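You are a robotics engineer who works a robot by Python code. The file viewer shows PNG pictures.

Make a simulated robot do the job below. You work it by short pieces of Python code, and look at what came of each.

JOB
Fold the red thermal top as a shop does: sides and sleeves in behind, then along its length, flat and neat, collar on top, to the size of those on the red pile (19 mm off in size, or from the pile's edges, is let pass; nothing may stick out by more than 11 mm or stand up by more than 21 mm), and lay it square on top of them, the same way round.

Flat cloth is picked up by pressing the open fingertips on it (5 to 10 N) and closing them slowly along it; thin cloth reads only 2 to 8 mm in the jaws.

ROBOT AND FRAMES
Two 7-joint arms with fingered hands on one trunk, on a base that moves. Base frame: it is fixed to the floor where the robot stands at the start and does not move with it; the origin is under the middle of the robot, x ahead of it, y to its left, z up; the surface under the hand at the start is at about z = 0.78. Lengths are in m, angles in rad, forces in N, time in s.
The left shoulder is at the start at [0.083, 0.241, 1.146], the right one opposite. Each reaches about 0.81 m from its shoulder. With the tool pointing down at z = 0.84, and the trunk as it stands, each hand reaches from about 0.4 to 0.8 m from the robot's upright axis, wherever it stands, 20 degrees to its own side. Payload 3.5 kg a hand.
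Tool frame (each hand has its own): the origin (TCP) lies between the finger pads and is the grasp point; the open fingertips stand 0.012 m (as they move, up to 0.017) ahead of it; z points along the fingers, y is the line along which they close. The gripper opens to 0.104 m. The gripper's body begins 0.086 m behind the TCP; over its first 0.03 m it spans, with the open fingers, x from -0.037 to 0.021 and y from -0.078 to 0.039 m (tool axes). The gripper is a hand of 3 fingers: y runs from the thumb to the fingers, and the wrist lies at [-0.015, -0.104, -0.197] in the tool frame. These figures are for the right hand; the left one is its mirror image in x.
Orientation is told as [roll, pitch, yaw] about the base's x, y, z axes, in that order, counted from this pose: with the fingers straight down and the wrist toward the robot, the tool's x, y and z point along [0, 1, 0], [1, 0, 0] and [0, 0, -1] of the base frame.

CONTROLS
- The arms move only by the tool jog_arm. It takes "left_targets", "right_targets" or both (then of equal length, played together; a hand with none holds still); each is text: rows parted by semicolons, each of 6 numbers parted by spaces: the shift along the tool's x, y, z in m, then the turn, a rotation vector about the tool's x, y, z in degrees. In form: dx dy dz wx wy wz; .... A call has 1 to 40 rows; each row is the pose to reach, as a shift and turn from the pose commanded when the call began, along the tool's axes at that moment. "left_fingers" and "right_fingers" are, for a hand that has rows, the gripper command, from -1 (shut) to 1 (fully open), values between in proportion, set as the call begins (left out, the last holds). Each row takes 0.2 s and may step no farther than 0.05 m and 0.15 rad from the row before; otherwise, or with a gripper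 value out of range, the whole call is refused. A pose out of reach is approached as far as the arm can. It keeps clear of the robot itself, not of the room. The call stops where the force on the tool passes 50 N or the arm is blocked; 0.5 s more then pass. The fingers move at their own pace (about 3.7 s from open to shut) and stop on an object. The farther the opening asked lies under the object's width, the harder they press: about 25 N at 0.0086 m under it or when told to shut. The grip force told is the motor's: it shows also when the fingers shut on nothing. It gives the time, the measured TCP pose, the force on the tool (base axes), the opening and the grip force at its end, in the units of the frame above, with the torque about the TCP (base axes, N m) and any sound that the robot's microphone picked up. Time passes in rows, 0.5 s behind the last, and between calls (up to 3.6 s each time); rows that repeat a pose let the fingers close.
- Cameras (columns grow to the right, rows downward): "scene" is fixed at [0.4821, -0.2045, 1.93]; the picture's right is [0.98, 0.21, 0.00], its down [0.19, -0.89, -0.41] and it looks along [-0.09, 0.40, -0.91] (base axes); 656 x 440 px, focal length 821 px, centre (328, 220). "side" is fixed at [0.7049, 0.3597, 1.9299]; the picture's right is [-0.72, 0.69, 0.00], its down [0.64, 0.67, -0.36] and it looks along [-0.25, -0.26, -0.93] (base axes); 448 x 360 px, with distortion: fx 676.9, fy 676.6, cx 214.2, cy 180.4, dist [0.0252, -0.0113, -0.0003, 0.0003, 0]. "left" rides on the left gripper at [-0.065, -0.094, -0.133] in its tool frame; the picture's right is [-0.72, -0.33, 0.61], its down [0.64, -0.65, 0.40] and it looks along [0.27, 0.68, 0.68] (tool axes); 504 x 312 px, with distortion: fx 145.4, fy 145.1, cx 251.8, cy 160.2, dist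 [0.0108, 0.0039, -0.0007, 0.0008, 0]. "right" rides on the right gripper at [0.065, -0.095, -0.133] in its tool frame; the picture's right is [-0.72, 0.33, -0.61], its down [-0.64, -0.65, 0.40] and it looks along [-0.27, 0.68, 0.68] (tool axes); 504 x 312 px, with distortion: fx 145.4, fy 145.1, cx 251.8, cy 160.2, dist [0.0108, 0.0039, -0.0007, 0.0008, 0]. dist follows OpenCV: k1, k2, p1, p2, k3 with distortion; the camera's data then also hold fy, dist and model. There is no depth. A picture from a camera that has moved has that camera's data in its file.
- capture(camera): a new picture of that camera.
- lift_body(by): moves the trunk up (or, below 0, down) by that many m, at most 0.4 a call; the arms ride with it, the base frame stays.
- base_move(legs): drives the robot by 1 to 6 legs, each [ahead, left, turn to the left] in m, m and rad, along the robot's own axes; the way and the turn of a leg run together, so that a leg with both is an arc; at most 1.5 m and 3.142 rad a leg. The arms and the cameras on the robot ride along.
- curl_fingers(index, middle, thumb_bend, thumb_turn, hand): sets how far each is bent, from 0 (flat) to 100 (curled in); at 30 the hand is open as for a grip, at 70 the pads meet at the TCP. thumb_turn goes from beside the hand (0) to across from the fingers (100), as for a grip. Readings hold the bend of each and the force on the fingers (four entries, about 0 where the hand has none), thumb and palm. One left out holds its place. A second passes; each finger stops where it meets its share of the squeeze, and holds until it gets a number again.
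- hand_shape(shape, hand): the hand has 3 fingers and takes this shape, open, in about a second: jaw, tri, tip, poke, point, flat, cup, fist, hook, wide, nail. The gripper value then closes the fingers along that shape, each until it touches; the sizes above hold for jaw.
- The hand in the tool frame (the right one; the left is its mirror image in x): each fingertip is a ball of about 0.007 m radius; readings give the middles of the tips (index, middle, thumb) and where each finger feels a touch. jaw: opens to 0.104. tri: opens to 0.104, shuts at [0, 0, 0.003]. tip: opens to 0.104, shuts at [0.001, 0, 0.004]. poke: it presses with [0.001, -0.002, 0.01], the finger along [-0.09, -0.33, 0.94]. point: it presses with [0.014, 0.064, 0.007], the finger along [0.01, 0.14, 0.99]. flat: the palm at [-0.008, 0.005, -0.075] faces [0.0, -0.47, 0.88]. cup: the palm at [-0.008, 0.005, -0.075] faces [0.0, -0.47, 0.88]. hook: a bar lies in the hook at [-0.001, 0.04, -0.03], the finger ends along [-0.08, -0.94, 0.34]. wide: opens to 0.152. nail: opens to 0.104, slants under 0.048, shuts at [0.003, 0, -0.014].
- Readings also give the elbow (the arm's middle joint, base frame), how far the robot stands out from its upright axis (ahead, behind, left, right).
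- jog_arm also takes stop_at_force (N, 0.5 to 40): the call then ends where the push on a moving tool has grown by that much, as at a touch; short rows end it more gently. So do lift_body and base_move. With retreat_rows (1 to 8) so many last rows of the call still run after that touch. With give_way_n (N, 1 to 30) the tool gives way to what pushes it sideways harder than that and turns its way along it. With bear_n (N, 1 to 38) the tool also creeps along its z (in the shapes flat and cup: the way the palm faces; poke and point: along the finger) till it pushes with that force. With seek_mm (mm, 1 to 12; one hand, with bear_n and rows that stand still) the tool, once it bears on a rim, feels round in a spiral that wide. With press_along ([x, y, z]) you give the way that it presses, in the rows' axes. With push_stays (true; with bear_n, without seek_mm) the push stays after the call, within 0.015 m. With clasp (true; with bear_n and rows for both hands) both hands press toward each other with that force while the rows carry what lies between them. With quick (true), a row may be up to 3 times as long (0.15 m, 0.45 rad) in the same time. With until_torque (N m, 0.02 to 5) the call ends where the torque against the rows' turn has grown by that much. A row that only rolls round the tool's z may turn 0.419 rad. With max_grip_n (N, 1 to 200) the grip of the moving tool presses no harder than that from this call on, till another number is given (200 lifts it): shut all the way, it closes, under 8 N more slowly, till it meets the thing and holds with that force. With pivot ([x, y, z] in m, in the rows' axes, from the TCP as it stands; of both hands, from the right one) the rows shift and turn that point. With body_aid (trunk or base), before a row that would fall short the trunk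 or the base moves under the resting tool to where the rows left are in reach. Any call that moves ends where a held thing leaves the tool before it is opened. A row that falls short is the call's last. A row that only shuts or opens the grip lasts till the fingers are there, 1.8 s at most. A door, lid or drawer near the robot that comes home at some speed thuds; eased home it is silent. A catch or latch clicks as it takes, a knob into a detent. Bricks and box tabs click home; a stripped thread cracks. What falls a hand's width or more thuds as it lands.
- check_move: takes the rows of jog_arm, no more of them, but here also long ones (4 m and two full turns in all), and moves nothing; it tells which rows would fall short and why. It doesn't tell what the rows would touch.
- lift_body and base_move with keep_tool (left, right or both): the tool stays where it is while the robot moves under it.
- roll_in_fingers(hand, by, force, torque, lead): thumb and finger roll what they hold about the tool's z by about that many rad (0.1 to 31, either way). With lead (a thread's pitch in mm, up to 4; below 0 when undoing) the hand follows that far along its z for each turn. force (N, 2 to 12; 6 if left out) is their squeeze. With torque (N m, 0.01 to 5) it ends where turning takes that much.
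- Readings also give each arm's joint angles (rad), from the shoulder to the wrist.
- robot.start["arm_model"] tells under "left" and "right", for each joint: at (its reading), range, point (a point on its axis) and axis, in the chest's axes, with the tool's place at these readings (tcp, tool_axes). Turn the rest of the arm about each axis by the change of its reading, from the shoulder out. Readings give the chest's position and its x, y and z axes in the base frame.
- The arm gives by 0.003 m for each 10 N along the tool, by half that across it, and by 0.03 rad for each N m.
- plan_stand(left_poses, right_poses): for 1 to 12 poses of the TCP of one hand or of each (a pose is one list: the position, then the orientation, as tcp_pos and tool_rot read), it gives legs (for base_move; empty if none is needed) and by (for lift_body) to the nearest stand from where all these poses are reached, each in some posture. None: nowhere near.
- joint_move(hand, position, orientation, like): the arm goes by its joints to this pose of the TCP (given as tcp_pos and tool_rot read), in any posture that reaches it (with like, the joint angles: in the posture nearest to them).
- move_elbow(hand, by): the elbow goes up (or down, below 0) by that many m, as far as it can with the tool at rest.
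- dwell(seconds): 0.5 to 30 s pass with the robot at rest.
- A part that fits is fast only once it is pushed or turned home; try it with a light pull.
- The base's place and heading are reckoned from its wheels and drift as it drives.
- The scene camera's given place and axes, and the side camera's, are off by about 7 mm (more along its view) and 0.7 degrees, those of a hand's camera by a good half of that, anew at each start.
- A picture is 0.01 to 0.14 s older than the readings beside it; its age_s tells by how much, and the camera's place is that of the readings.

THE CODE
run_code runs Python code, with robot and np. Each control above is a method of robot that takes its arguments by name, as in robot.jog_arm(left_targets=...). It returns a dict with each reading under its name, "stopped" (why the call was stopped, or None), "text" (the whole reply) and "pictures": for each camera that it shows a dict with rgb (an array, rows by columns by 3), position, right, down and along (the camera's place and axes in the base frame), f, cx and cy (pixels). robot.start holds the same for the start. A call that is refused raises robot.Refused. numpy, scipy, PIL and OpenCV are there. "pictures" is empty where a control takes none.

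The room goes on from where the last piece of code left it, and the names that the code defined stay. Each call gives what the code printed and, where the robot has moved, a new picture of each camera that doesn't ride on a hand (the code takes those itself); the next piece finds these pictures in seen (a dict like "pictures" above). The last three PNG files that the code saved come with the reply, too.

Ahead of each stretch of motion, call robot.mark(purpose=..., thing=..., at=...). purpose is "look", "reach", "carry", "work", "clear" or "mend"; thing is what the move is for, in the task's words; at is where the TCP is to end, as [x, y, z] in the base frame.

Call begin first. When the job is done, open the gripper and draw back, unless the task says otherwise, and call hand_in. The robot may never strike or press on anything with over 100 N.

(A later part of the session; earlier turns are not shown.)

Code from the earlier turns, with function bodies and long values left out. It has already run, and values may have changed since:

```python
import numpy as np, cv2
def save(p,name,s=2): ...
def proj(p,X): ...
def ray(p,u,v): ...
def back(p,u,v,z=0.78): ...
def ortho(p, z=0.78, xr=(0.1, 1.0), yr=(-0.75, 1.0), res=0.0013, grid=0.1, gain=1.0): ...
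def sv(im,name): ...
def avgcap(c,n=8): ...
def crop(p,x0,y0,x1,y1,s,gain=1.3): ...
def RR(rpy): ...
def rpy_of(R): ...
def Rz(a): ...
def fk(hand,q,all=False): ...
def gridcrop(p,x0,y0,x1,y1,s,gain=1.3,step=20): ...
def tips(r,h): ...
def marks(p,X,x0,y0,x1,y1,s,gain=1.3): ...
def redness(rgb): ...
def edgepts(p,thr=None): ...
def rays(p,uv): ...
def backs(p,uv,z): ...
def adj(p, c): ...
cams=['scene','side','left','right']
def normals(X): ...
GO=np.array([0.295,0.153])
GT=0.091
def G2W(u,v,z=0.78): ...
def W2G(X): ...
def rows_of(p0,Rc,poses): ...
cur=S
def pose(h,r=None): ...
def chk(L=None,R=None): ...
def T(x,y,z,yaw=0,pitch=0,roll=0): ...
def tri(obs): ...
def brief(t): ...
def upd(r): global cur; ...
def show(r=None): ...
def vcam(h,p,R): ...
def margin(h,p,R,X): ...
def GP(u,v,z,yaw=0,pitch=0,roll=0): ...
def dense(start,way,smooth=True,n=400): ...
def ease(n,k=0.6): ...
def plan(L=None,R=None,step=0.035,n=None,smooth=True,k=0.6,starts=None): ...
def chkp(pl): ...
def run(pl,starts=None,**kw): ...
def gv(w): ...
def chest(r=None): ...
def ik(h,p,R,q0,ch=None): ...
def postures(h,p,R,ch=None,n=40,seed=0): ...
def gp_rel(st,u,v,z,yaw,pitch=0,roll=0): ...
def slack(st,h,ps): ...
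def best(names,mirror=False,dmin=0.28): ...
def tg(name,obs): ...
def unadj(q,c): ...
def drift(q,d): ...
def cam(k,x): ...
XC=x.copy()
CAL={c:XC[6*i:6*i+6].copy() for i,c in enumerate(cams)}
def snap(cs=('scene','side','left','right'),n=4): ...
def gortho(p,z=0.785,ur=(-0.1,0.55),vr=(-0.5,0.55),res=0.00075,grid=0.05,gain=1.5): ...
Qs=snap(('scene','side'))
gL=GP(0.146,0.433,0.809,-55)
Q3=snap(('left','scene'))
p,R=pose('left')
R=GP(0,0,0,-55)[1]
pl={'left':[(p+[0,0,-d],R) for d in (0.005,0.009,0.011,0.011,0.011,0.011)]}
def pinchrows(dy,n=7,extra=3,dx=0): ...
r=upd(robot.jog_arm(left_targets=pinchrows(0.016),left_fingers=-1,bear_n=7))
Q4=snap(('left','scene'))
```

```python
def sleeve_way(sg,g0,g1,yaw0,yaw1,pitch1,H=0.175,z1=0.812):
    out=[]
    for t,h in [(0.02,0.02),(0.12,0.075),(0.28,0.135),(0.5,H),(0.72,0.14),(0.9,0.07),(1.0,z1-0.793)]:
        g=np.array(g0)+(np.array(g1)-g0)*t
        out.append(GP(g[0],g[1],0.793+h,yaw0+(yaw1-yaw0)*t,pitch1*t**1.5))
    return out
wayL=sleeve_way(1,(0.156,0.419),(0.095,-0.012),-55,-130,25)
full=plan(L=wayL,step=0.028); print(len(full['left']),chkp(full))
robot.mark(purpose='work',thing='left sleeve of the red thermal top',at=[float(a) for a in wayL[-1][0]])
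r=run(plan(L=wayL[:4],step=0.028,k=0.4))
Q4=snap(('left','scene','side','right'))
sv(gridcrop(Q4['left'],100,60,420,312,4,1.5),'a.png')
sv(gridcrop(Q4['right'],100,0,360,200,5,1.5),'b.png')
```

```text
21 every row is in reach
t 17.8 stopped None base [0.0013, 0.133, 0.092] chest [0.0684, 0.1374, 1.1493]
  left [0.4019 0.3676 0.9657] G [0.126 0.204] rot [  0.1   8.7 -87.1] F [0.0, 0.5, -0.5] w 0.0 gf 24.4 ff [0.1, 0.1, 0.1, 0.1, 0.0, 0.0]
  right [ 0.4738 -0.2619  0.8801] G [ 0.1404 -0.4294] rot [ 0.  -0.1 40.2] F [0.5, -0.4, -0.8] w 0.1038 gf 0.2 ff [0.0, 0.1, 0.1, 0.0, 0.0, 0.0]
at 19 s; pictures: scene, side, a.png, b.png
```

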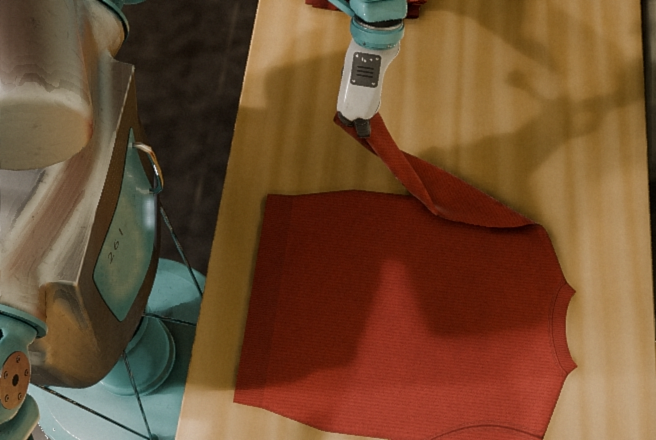

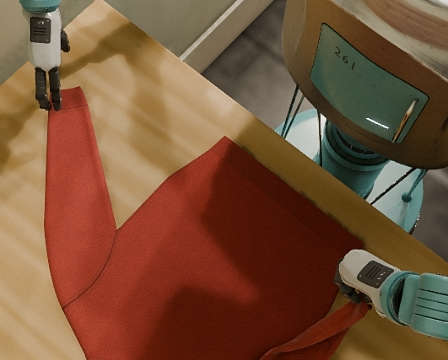

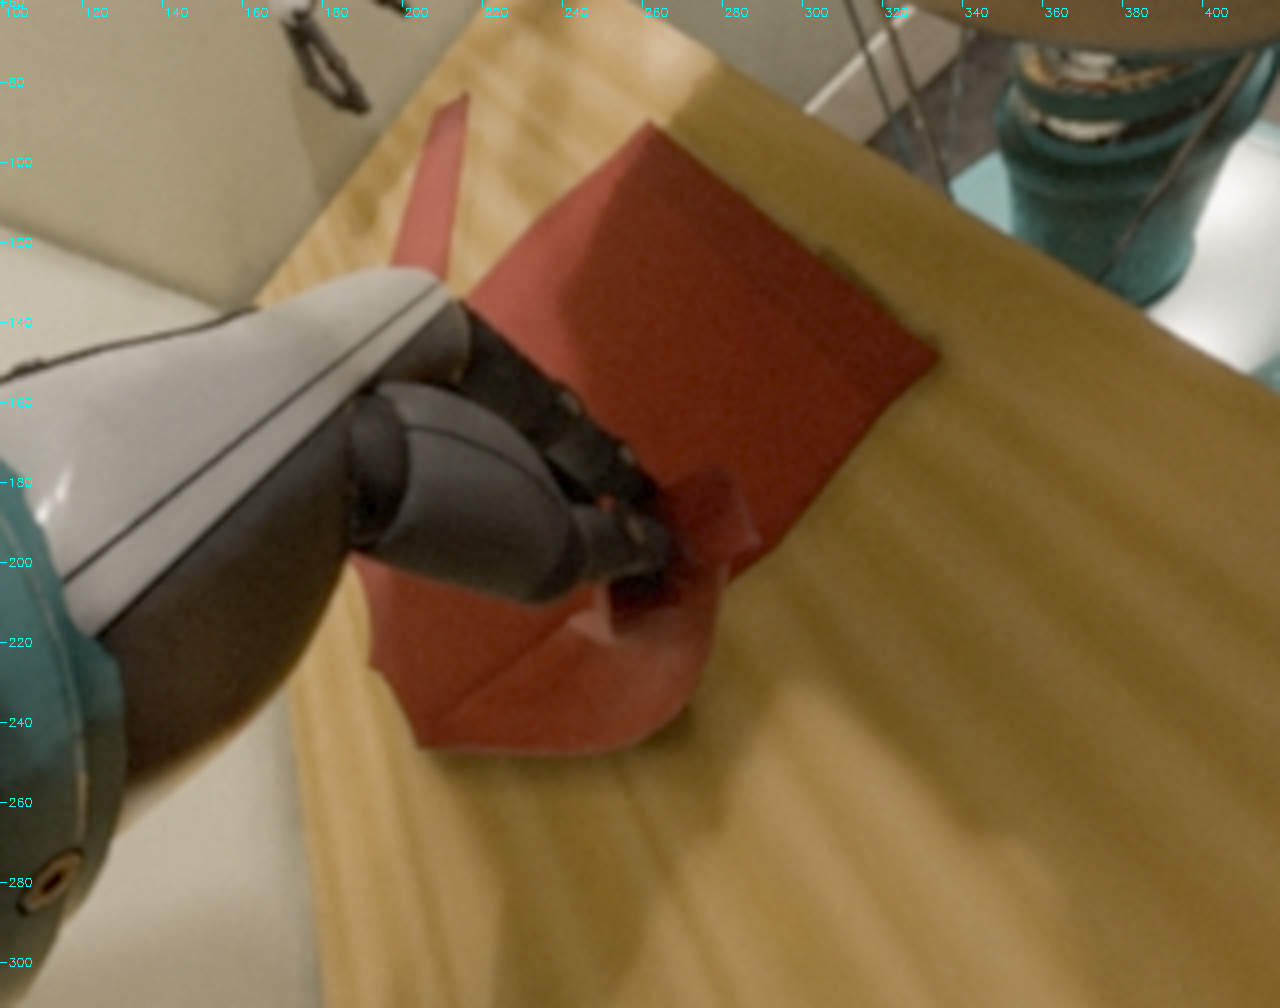

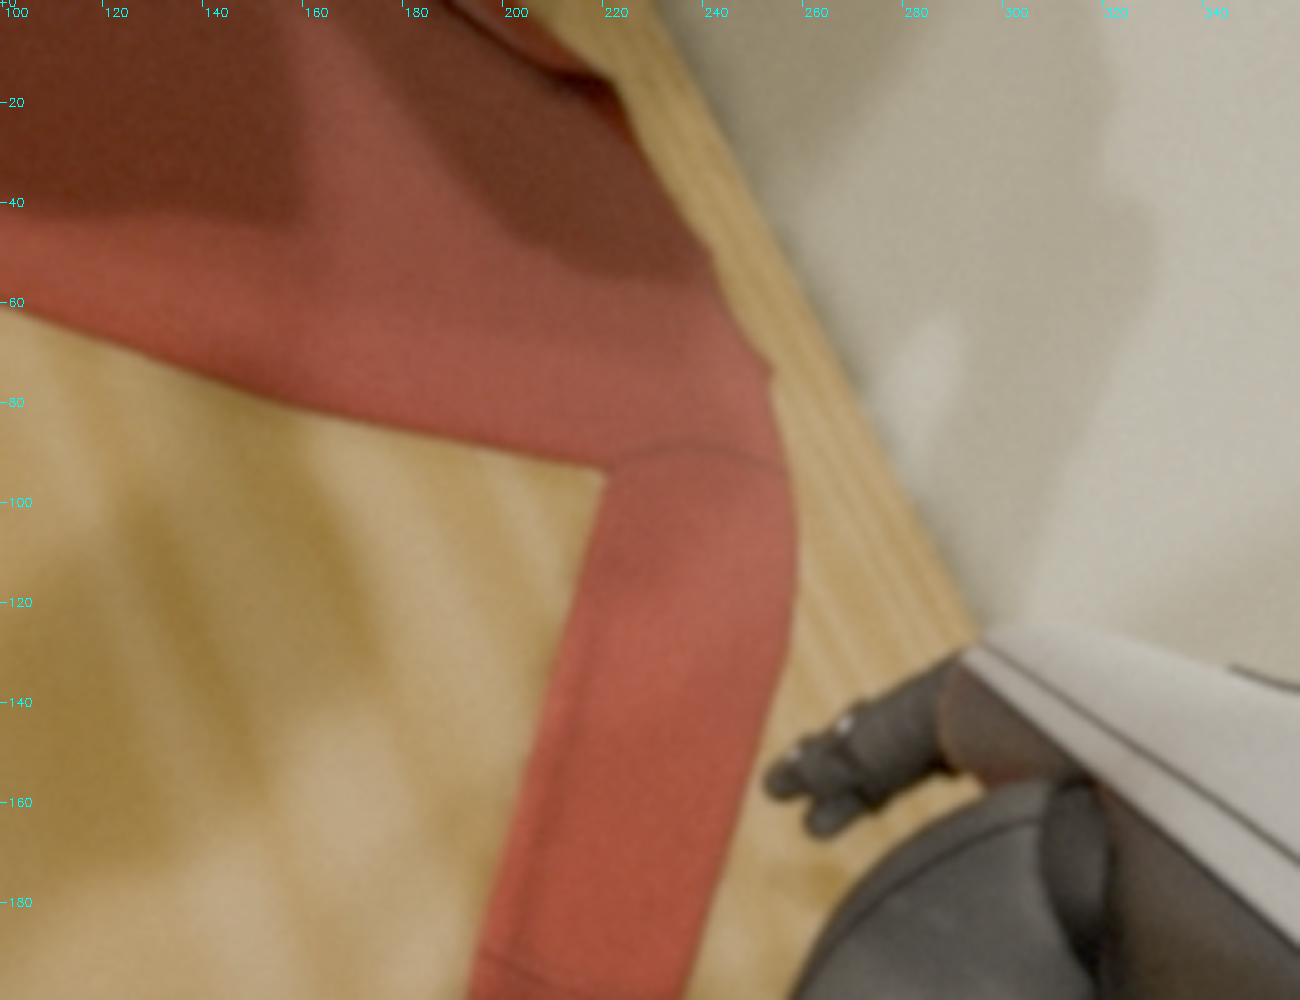

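```python
r=run(plan(L=wayL[4:],step=0.024,k=0.5))
Q4=snap(('left','scene','side'))
sv(gridcrop(Q4['left'],100,60,420,312,4,1.5),'a.png')
sv(np.hstack([gortho(Q4['scene'],vr=(-0.25,0.3),ur=(-0.05,0.52)),gortho(Q4['side'],vr=(-0.25,0.3),ur=(-0.05,0.52))]),'b.png')
```

```text
t 21.6 stopped None base [0.0013, 0.133, 0.092] chest [0.0686, 0.1372, 1.1493]
  left [0.3902 0.1487 0.8122] G [ 0.0944 -0.0129] rot [  -0.4   24.8 -125.1] F [0.8, 1.4, -0.2] w 0.0 gf 24.8 ff [0.0, 0.0, 0.0, 0.2, 0.0, 0.0]
  right [ 0.4739 -0.262   0.8799] G [ 0.1404 -0.4295] rot [ 0.  -0.1 40.2] F [0.6, -0.5, -0.4] w 0.1038 gf 0.0 ff [0.0, 0.1, 0.0, 0.1, 0.0, 0.0]
at 23 s; pictures: scene, side, a.png, b.png
```

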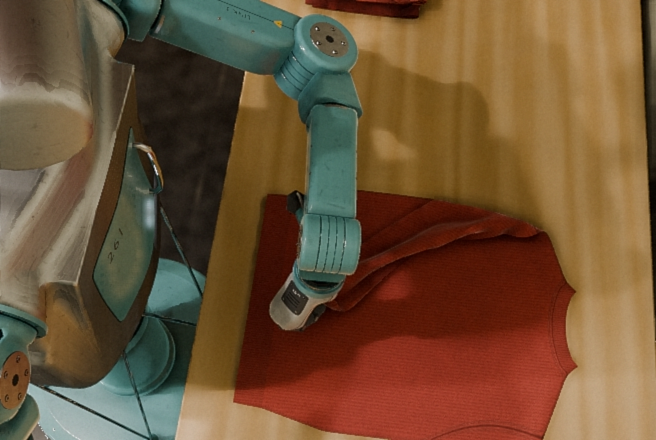

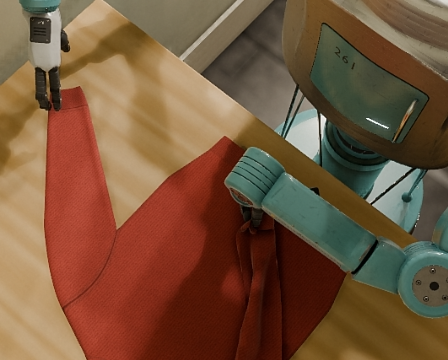

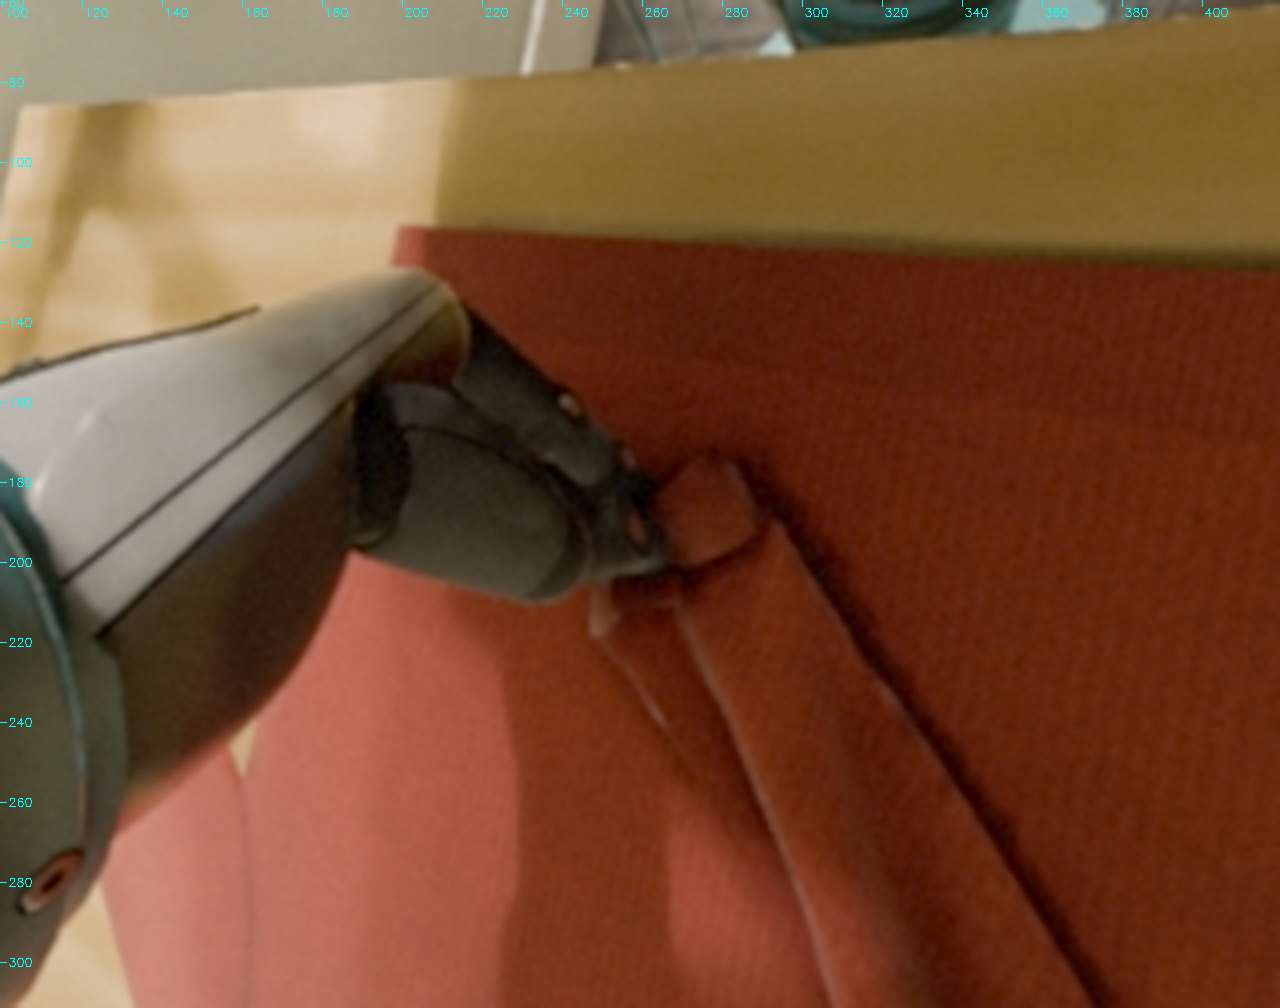

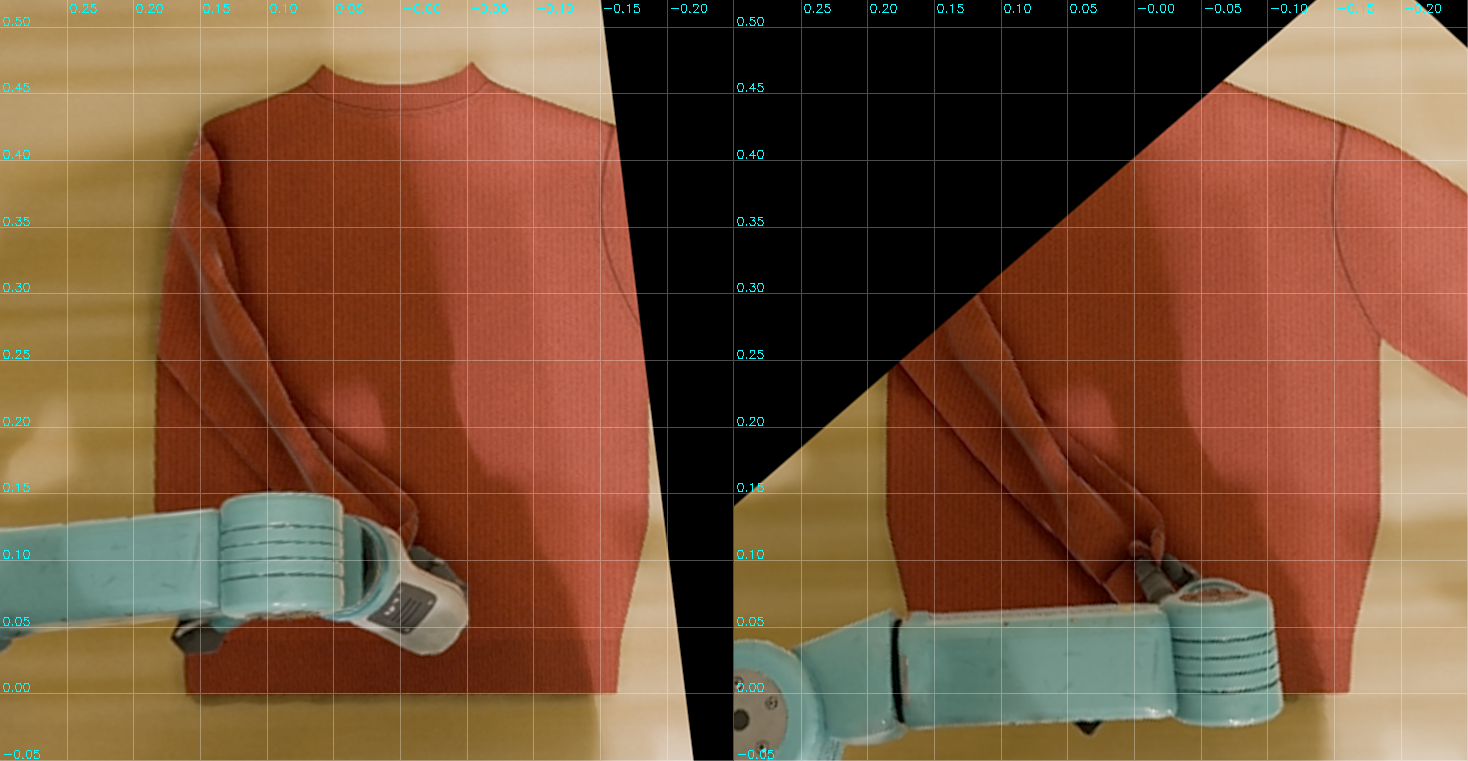

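```python
def enh(im,lo=0.5,hi=99.5):
    g=im[...,0].astype(np.float32)*0.6+im[...,1]*0.4
    b=cv2.GaussianBlur(g,(0,0),40); r=g/(b+5)
    return np.repeat(np.clip((r-0.55)/0.75*255,0,255).astype(np.uint8)[...,None],3,-1)
Q4=snap(('left','scene','side'),n=12)
sv(gridcrop(Q4['scene'],310,180,560,330,6,1.6),'a.png')
sv(gridcrop(Q4['side'],200,190,340,360,6,1.8),'b.png')
sv(gridcrop(Q4['left'],200,140,440,312,6,1.8),'c.png')
```

```text
at 24 s; pictures: a.png, b.png, c.png
```

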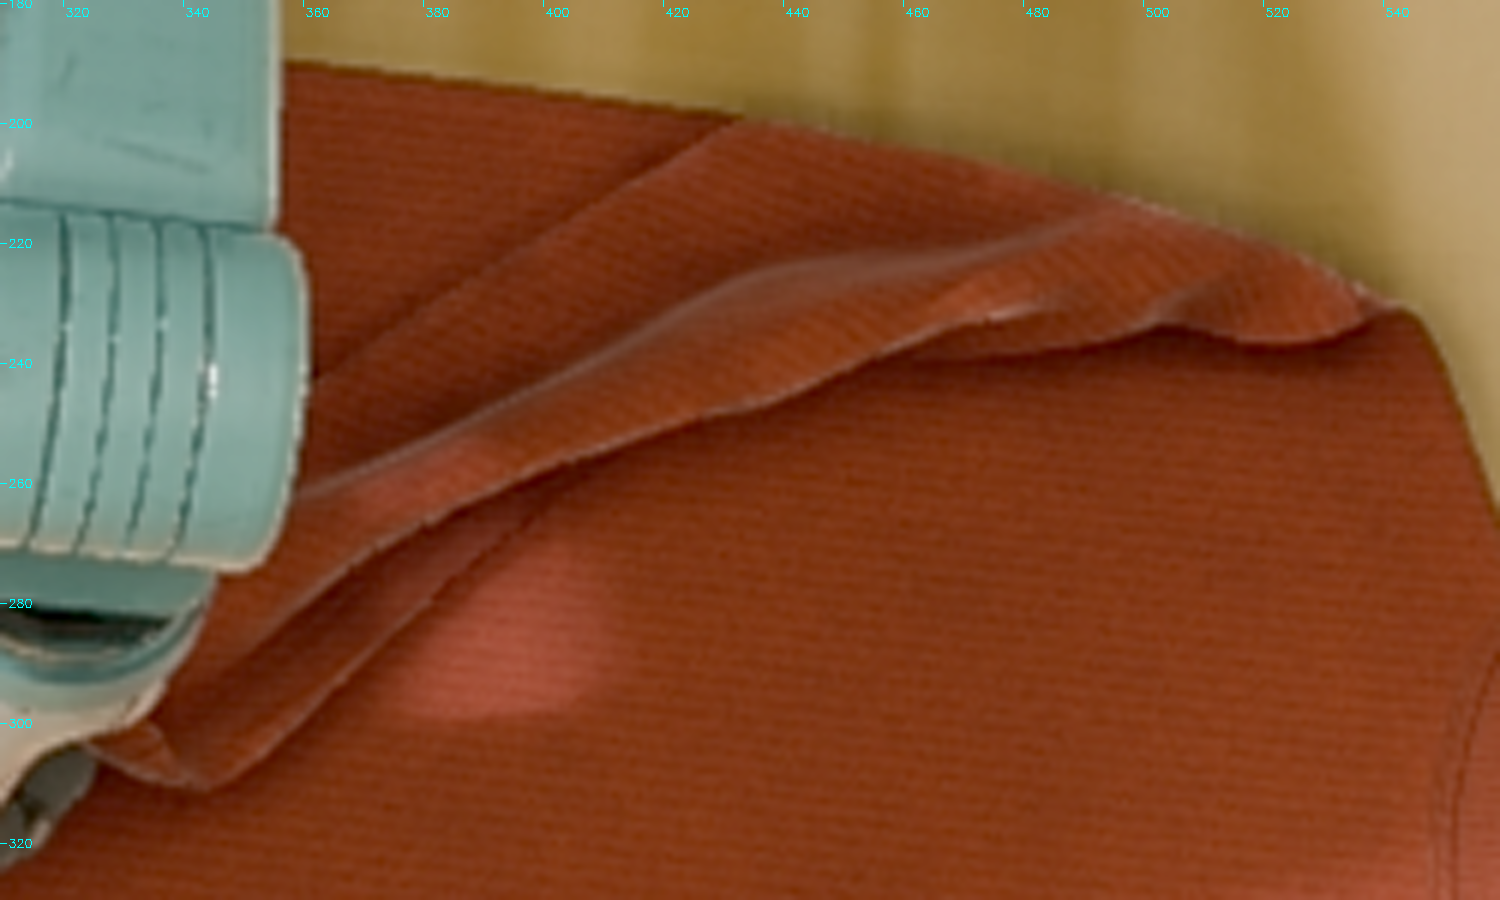

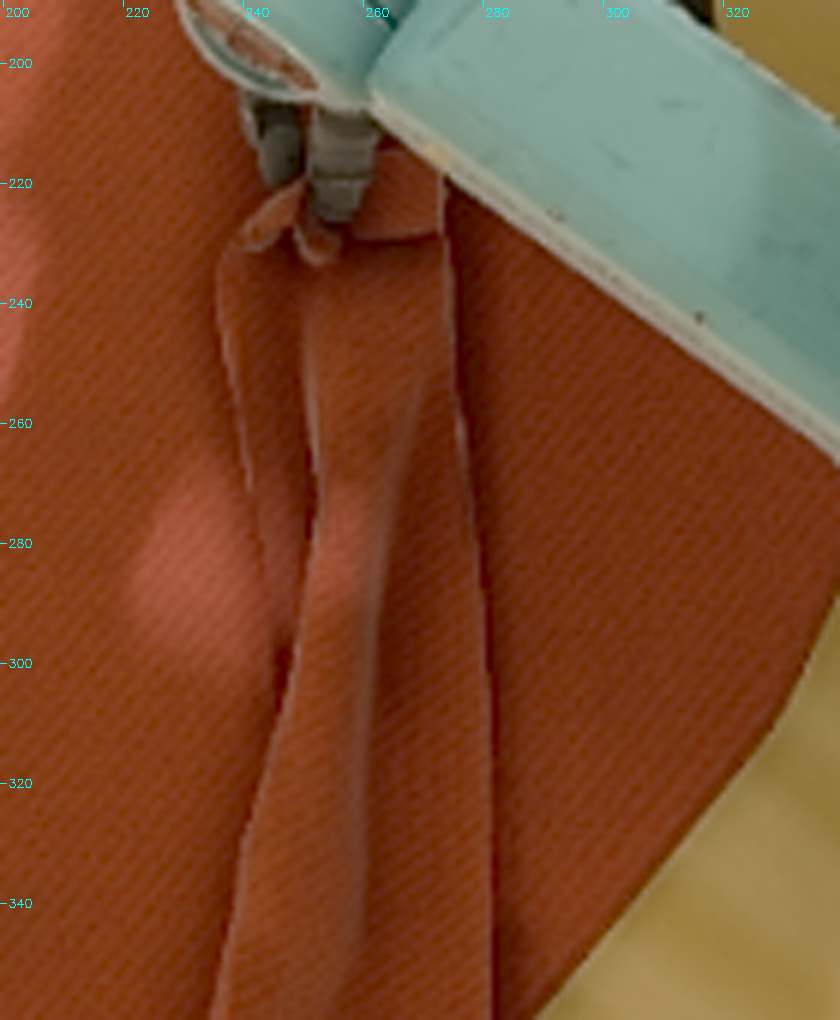

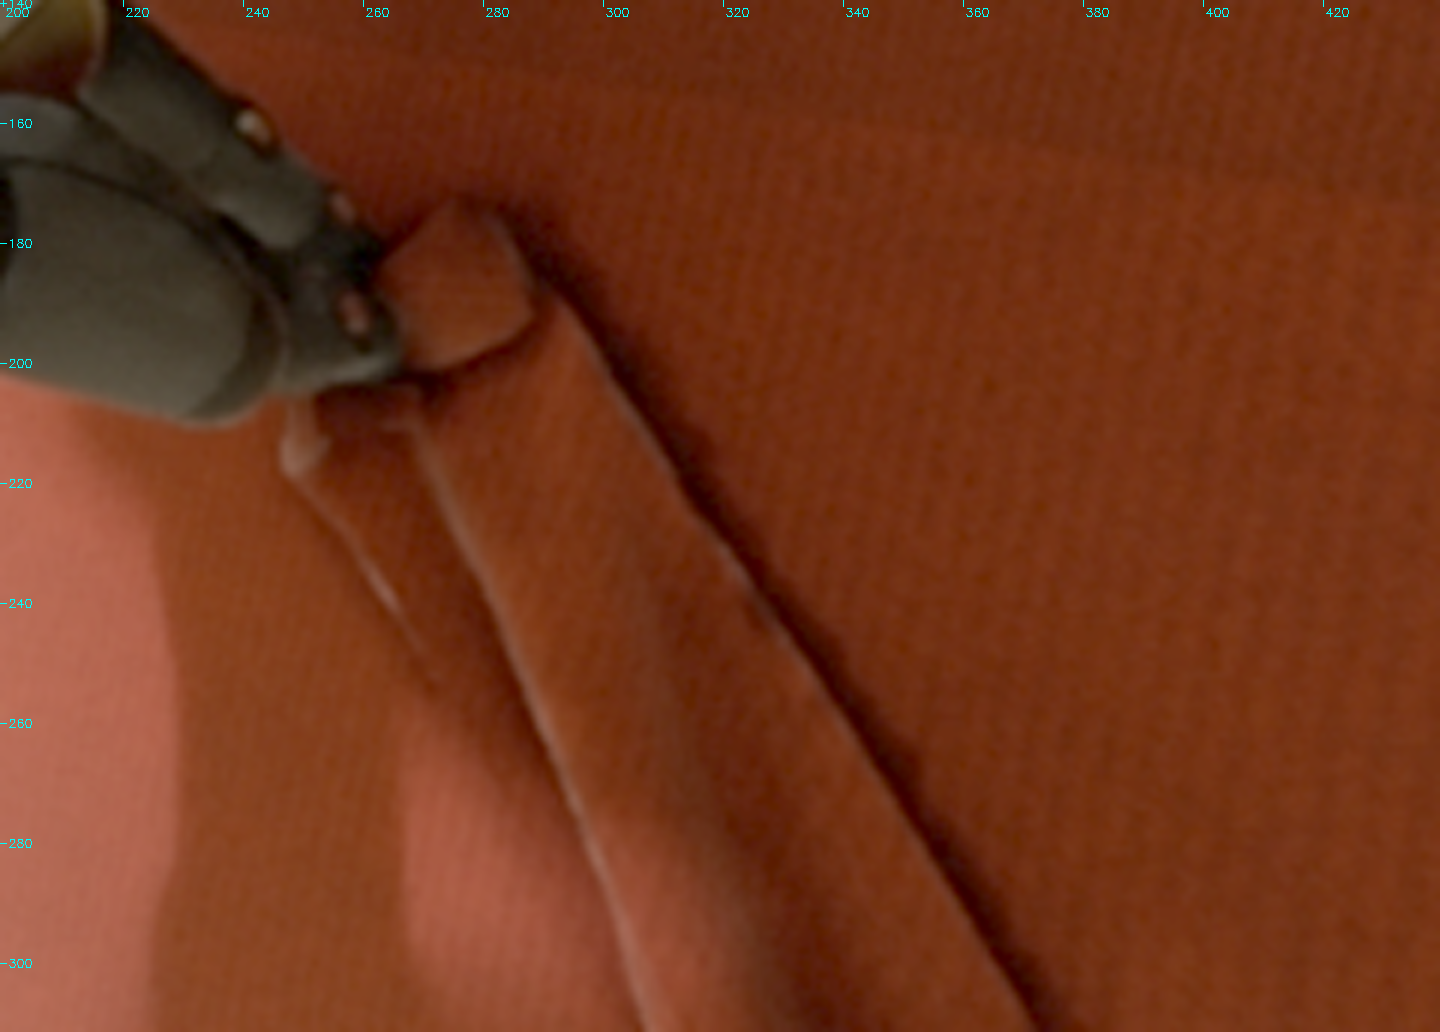

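```python
way=[GP(0.10,0.03,0.905,-115,15),GP(0.112,0.12,0.98,-95,8),GP(0.125,0.22,1.0,-72,0),GP(0.15,0.345,0.945,-52,0)]
pl=plan(L=way,step=0.032); print(len(pl['left']),chkp(pl))
robot.mark(purpose='mend',thing='left sleeve of the red thermal top',at=[float(a) for a in way[-1][0]])
r=run(pl)
Q4=snap(('left','scene','side'),n=6)
sv(gridcrop(Q4['scene'],310,20,580,270,4,1.5),'a.png')
sv(gridcrop(Q4['left'],100,60,420,312,4,1.5),'b.png')
```

```text
16 every row is in reach
t 27.9 stopped None base [0.0013, 0.133, 0.092] chest [0.0685, 0.1372, 1.1497]
  left [0.4124 0.5102 0.9442] G [0.1494 0.3451] rot [  0.1  -0.2 -46.8] F [0.3, 0.1, -0.1] w 0.0 gf 25.7 ff [0.0, 0.1, 0.1, 0.0, 0.1, 0.1]
  right [ 0.4739 -0.262   0.8798] G [ 0.1404 -0.4295] rot [ 0.  -0.1 40.2] F [0.2, -0.8, -0.8] w 0.1038 gf 0.1 ff [0.0, 0.1, 0.0, 0.0, 0.0, 0.1]
at 28 s; pictures: scene, side, a.png, b.png
```

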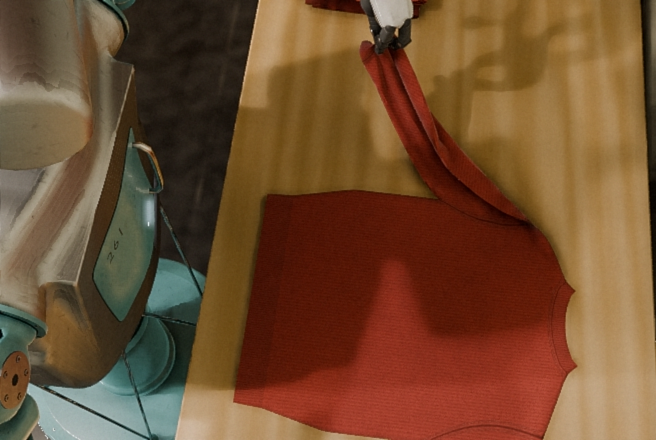

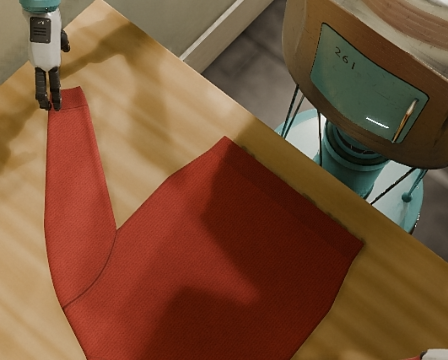

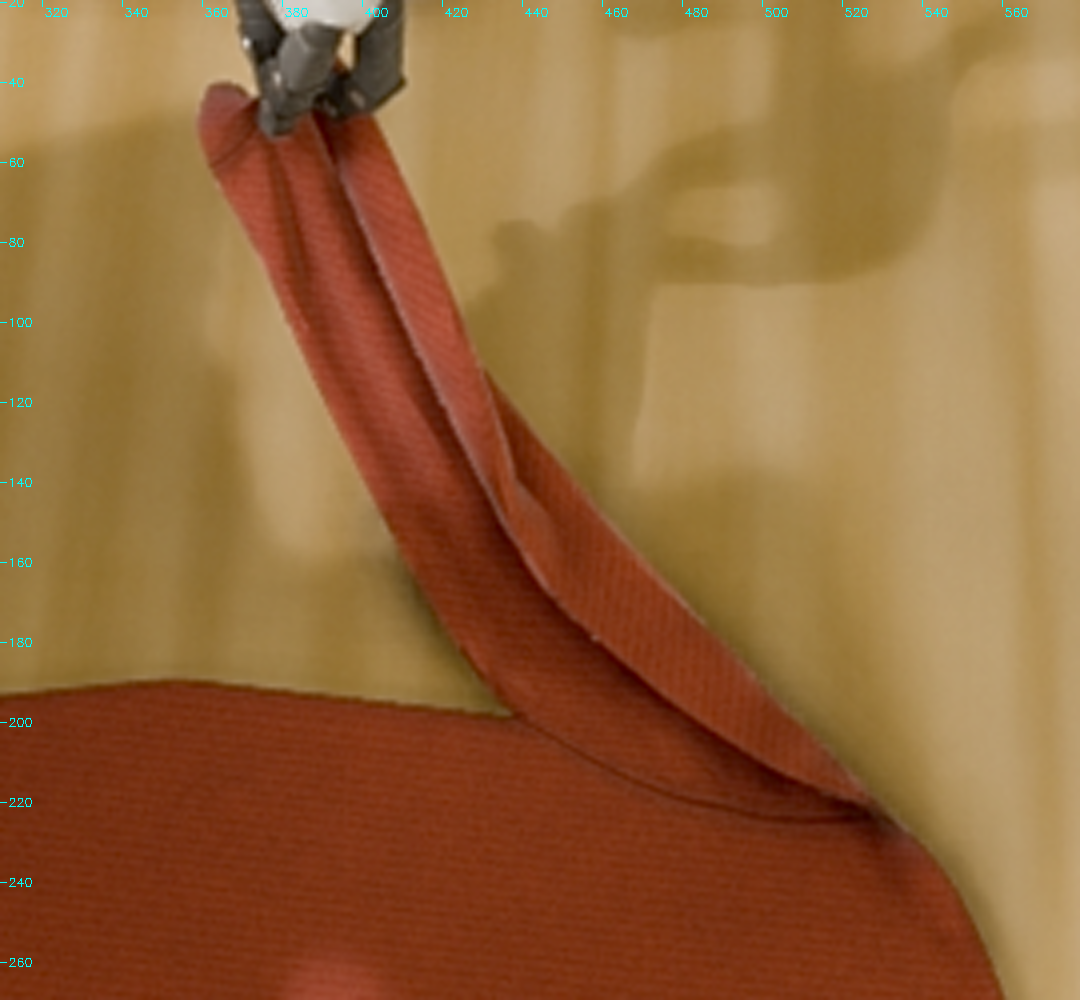

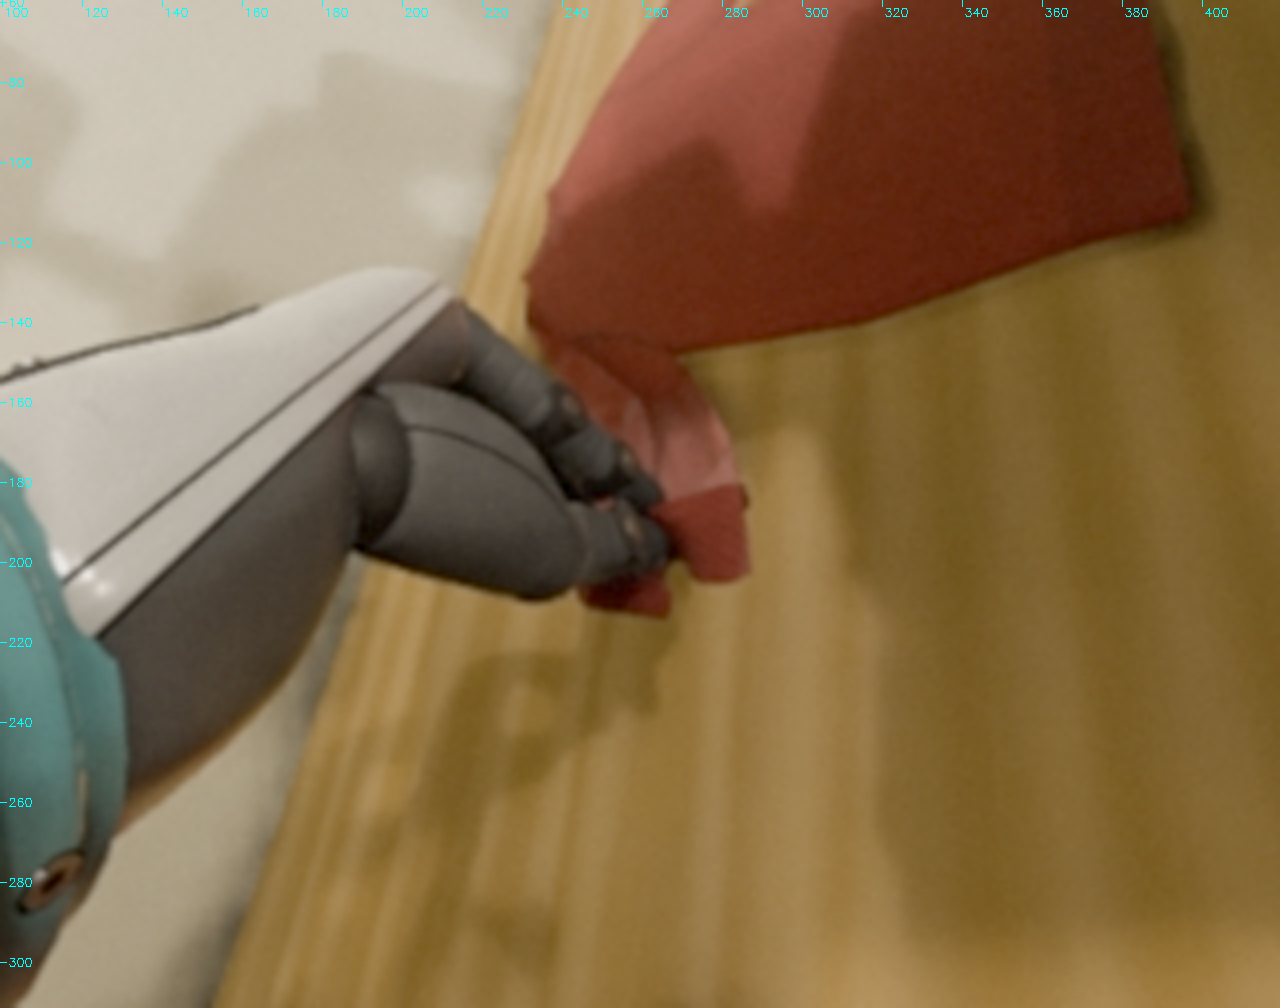

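```python
way=[GP(0.21,0.365,0.965,-65,0,-15),GP(0.285,0.36,0.98,-80,0,-35)]
pl=plan(L=way,step=0.03); print(len(pl['left']),chkp(pl))
robot.mark(purpose='mend',thing='left sleeve of the red thermal top',at=[float(a) for a in way[-1][0]])
r=run(pl)
Q4=snap(('left','scene','side'),n=6)
sv(gridcrop(Q4['scene'],330,0,600,270,4,1.5),'a.png')
sv(gridcrop(Q4['left'],100,0,420,312,3,1.5),'b.png')
```

```text
8 left hand would fall short: row 6, 7, 8 (row 6: joint 6 at its end (1 is at the shoulder); short by 0.006 m and 0.035 rad; no clear posture reaches the last pose from here; it does with the base 0.1 m ahead and 0.0 to the left and the trunk moved by -0.15
t 30.0 stopped None base [0.0013, 0.133, 0.092] chest [0.0685, 0.1371, 1.1496]
  left [0.5139 0.5373 0.9753] G [0.2529 0.3628] rot [-26.6   0.8 -68.5] F [-0.8, -0.5, -0.4] w 0.0 gf 24.8 ff [0.0, 0.0, 0.0, 0.0, 0.0, 0.1]
  right [ 0.4736 -0.262   0.8799] G [ 0.1401 -0.4295] rot [ 0.1 -0.1 40.2] F [0.9, 0.4, 0.2] w 0.1038 gf 0.1 ff [0.1, 0.0, 0.0, 0.0, 0.1, 0.0]
at 30 s; pictures: scene, side, a.png, b.png
```

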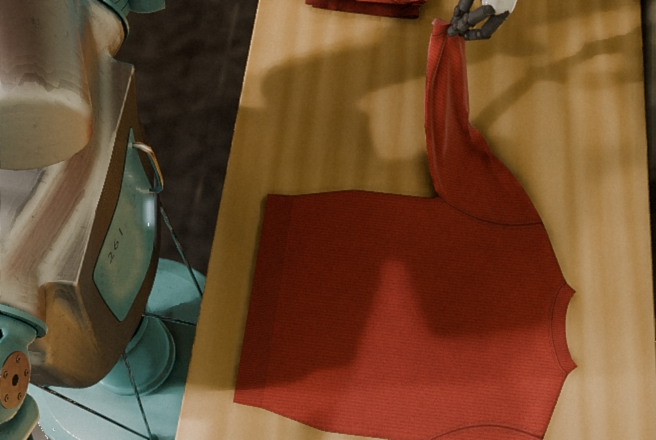

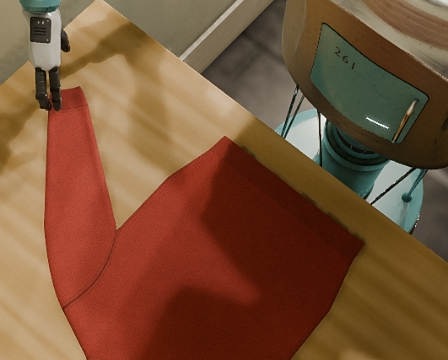

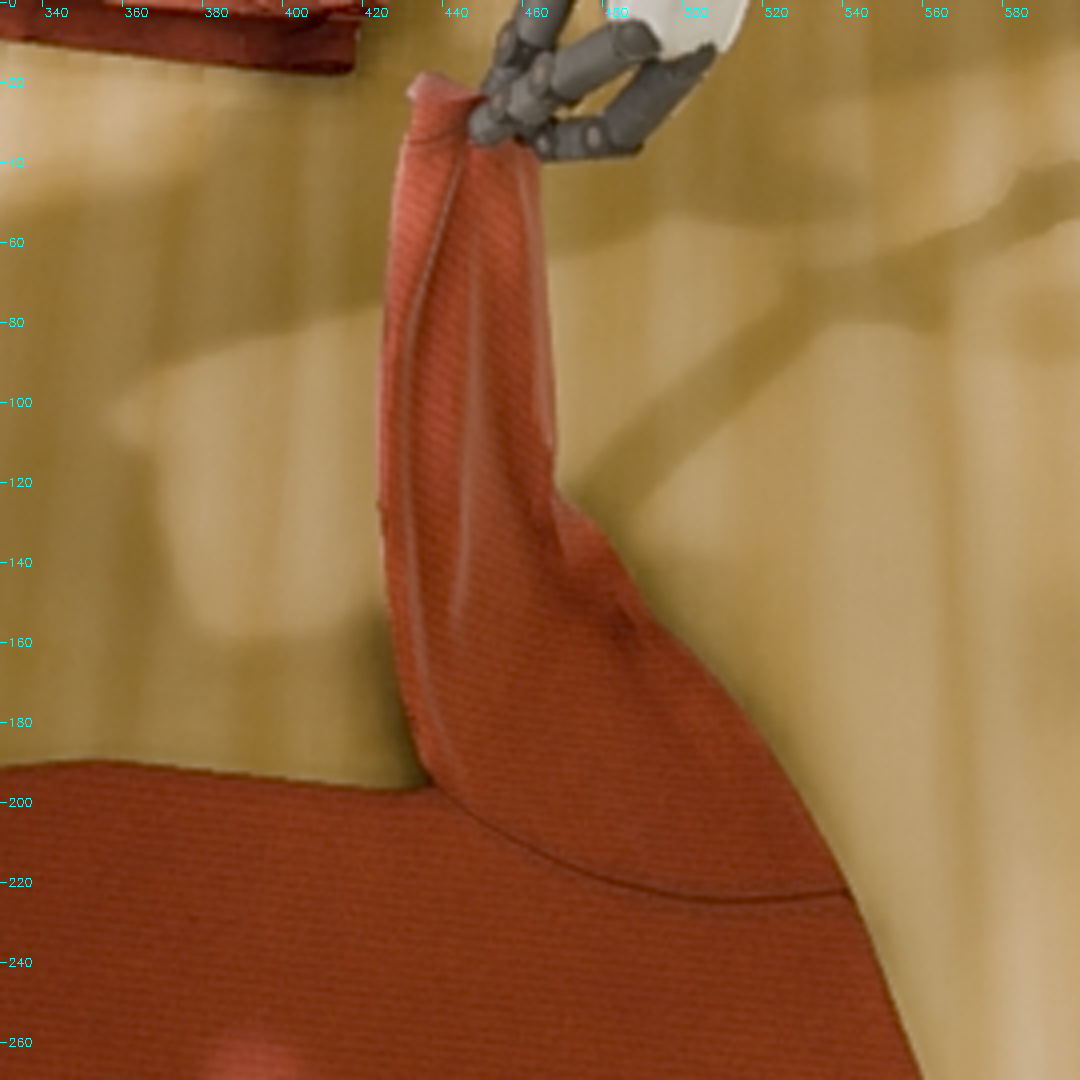

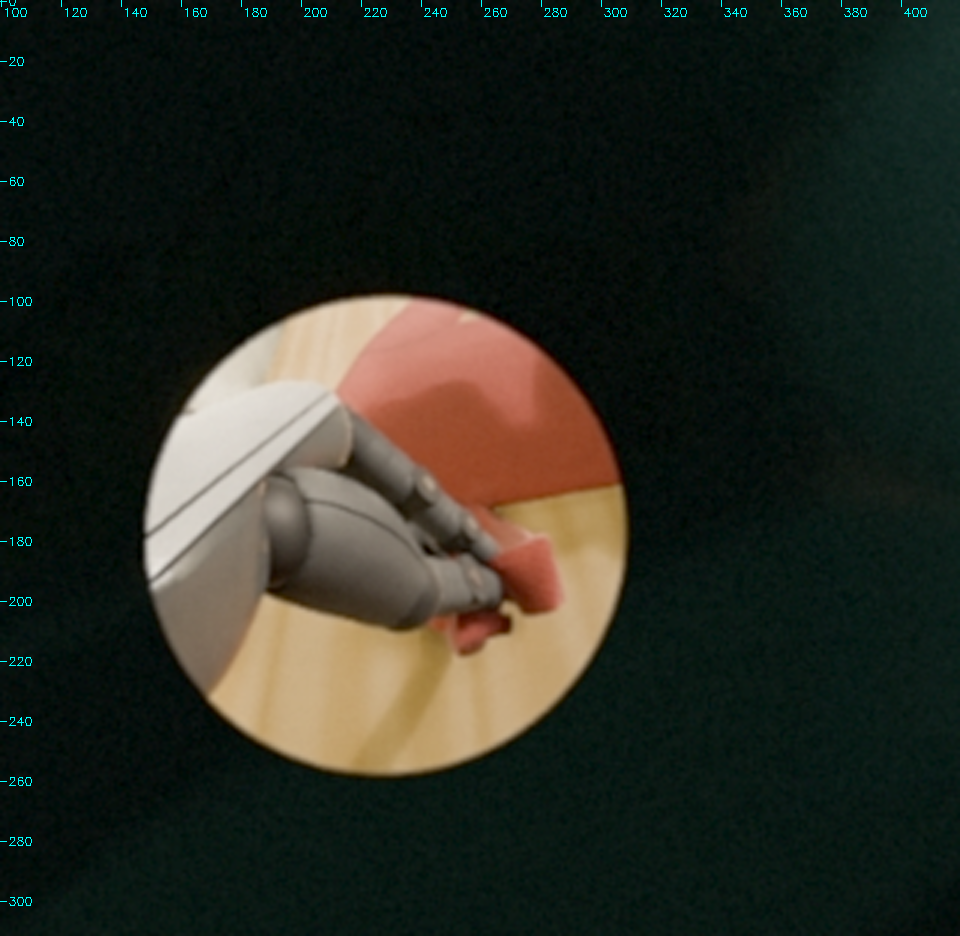

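```python
def go(pl,**kw):
    c=chkp(pl)
    if c!='every row is in reach': print('NOT RUN:',c); return None
    return run(pl,**kw)
way=[GP(0.25,0.22,1.03,-78,0,-8),GP(0.245,0.06,0.995,-90,8,0),GP(0.24,-0.045,0.885,-102,16,0)]
pl=plan(L=way,step=0.028); print(len(pl['left']))
robot.mark(purpose='work',thing='left sleeve of the red thermal top',at=[float(a) for a in wayL[-1][0]])
r=go(pl)
Q4=snap(('left','scene','side'),n=6)
sv(gridcrop(Q4['scene'],330,130,600,380,4,1.5),'a.png')
sv(gridcrop(Q4['left'],100,60,460,312,3.5,1.5),'b.png')
```

```text
17
t 34.2 stopped None base [0.0013, 0.133, 0.092] chest [0.0684, 0.1373, 1.1497]
  left [0.5392 0.1304 0.8852] G [ 0.2411 -0.0447] rot [ -0.1  16.  -96.7] F [0.1, 1.1, 0.1] w 0.0 gf 24.5 ff [0.1, 0.0, 0.0, 0.0, 0.0, 0.0]
  right [ 0.4736 -0.2619  0.8801] G [ 0.1402 -0.4294] rot [ 0.  -0.1 40.2] F [0.8, -0.3, -0.6] w 0.1038 gf 0.0 ff [0.0, 0.1, 0.0, 0.0, 0.1, 0.0]
at 34 s; pictures: scene, side, a.png, b.png
```

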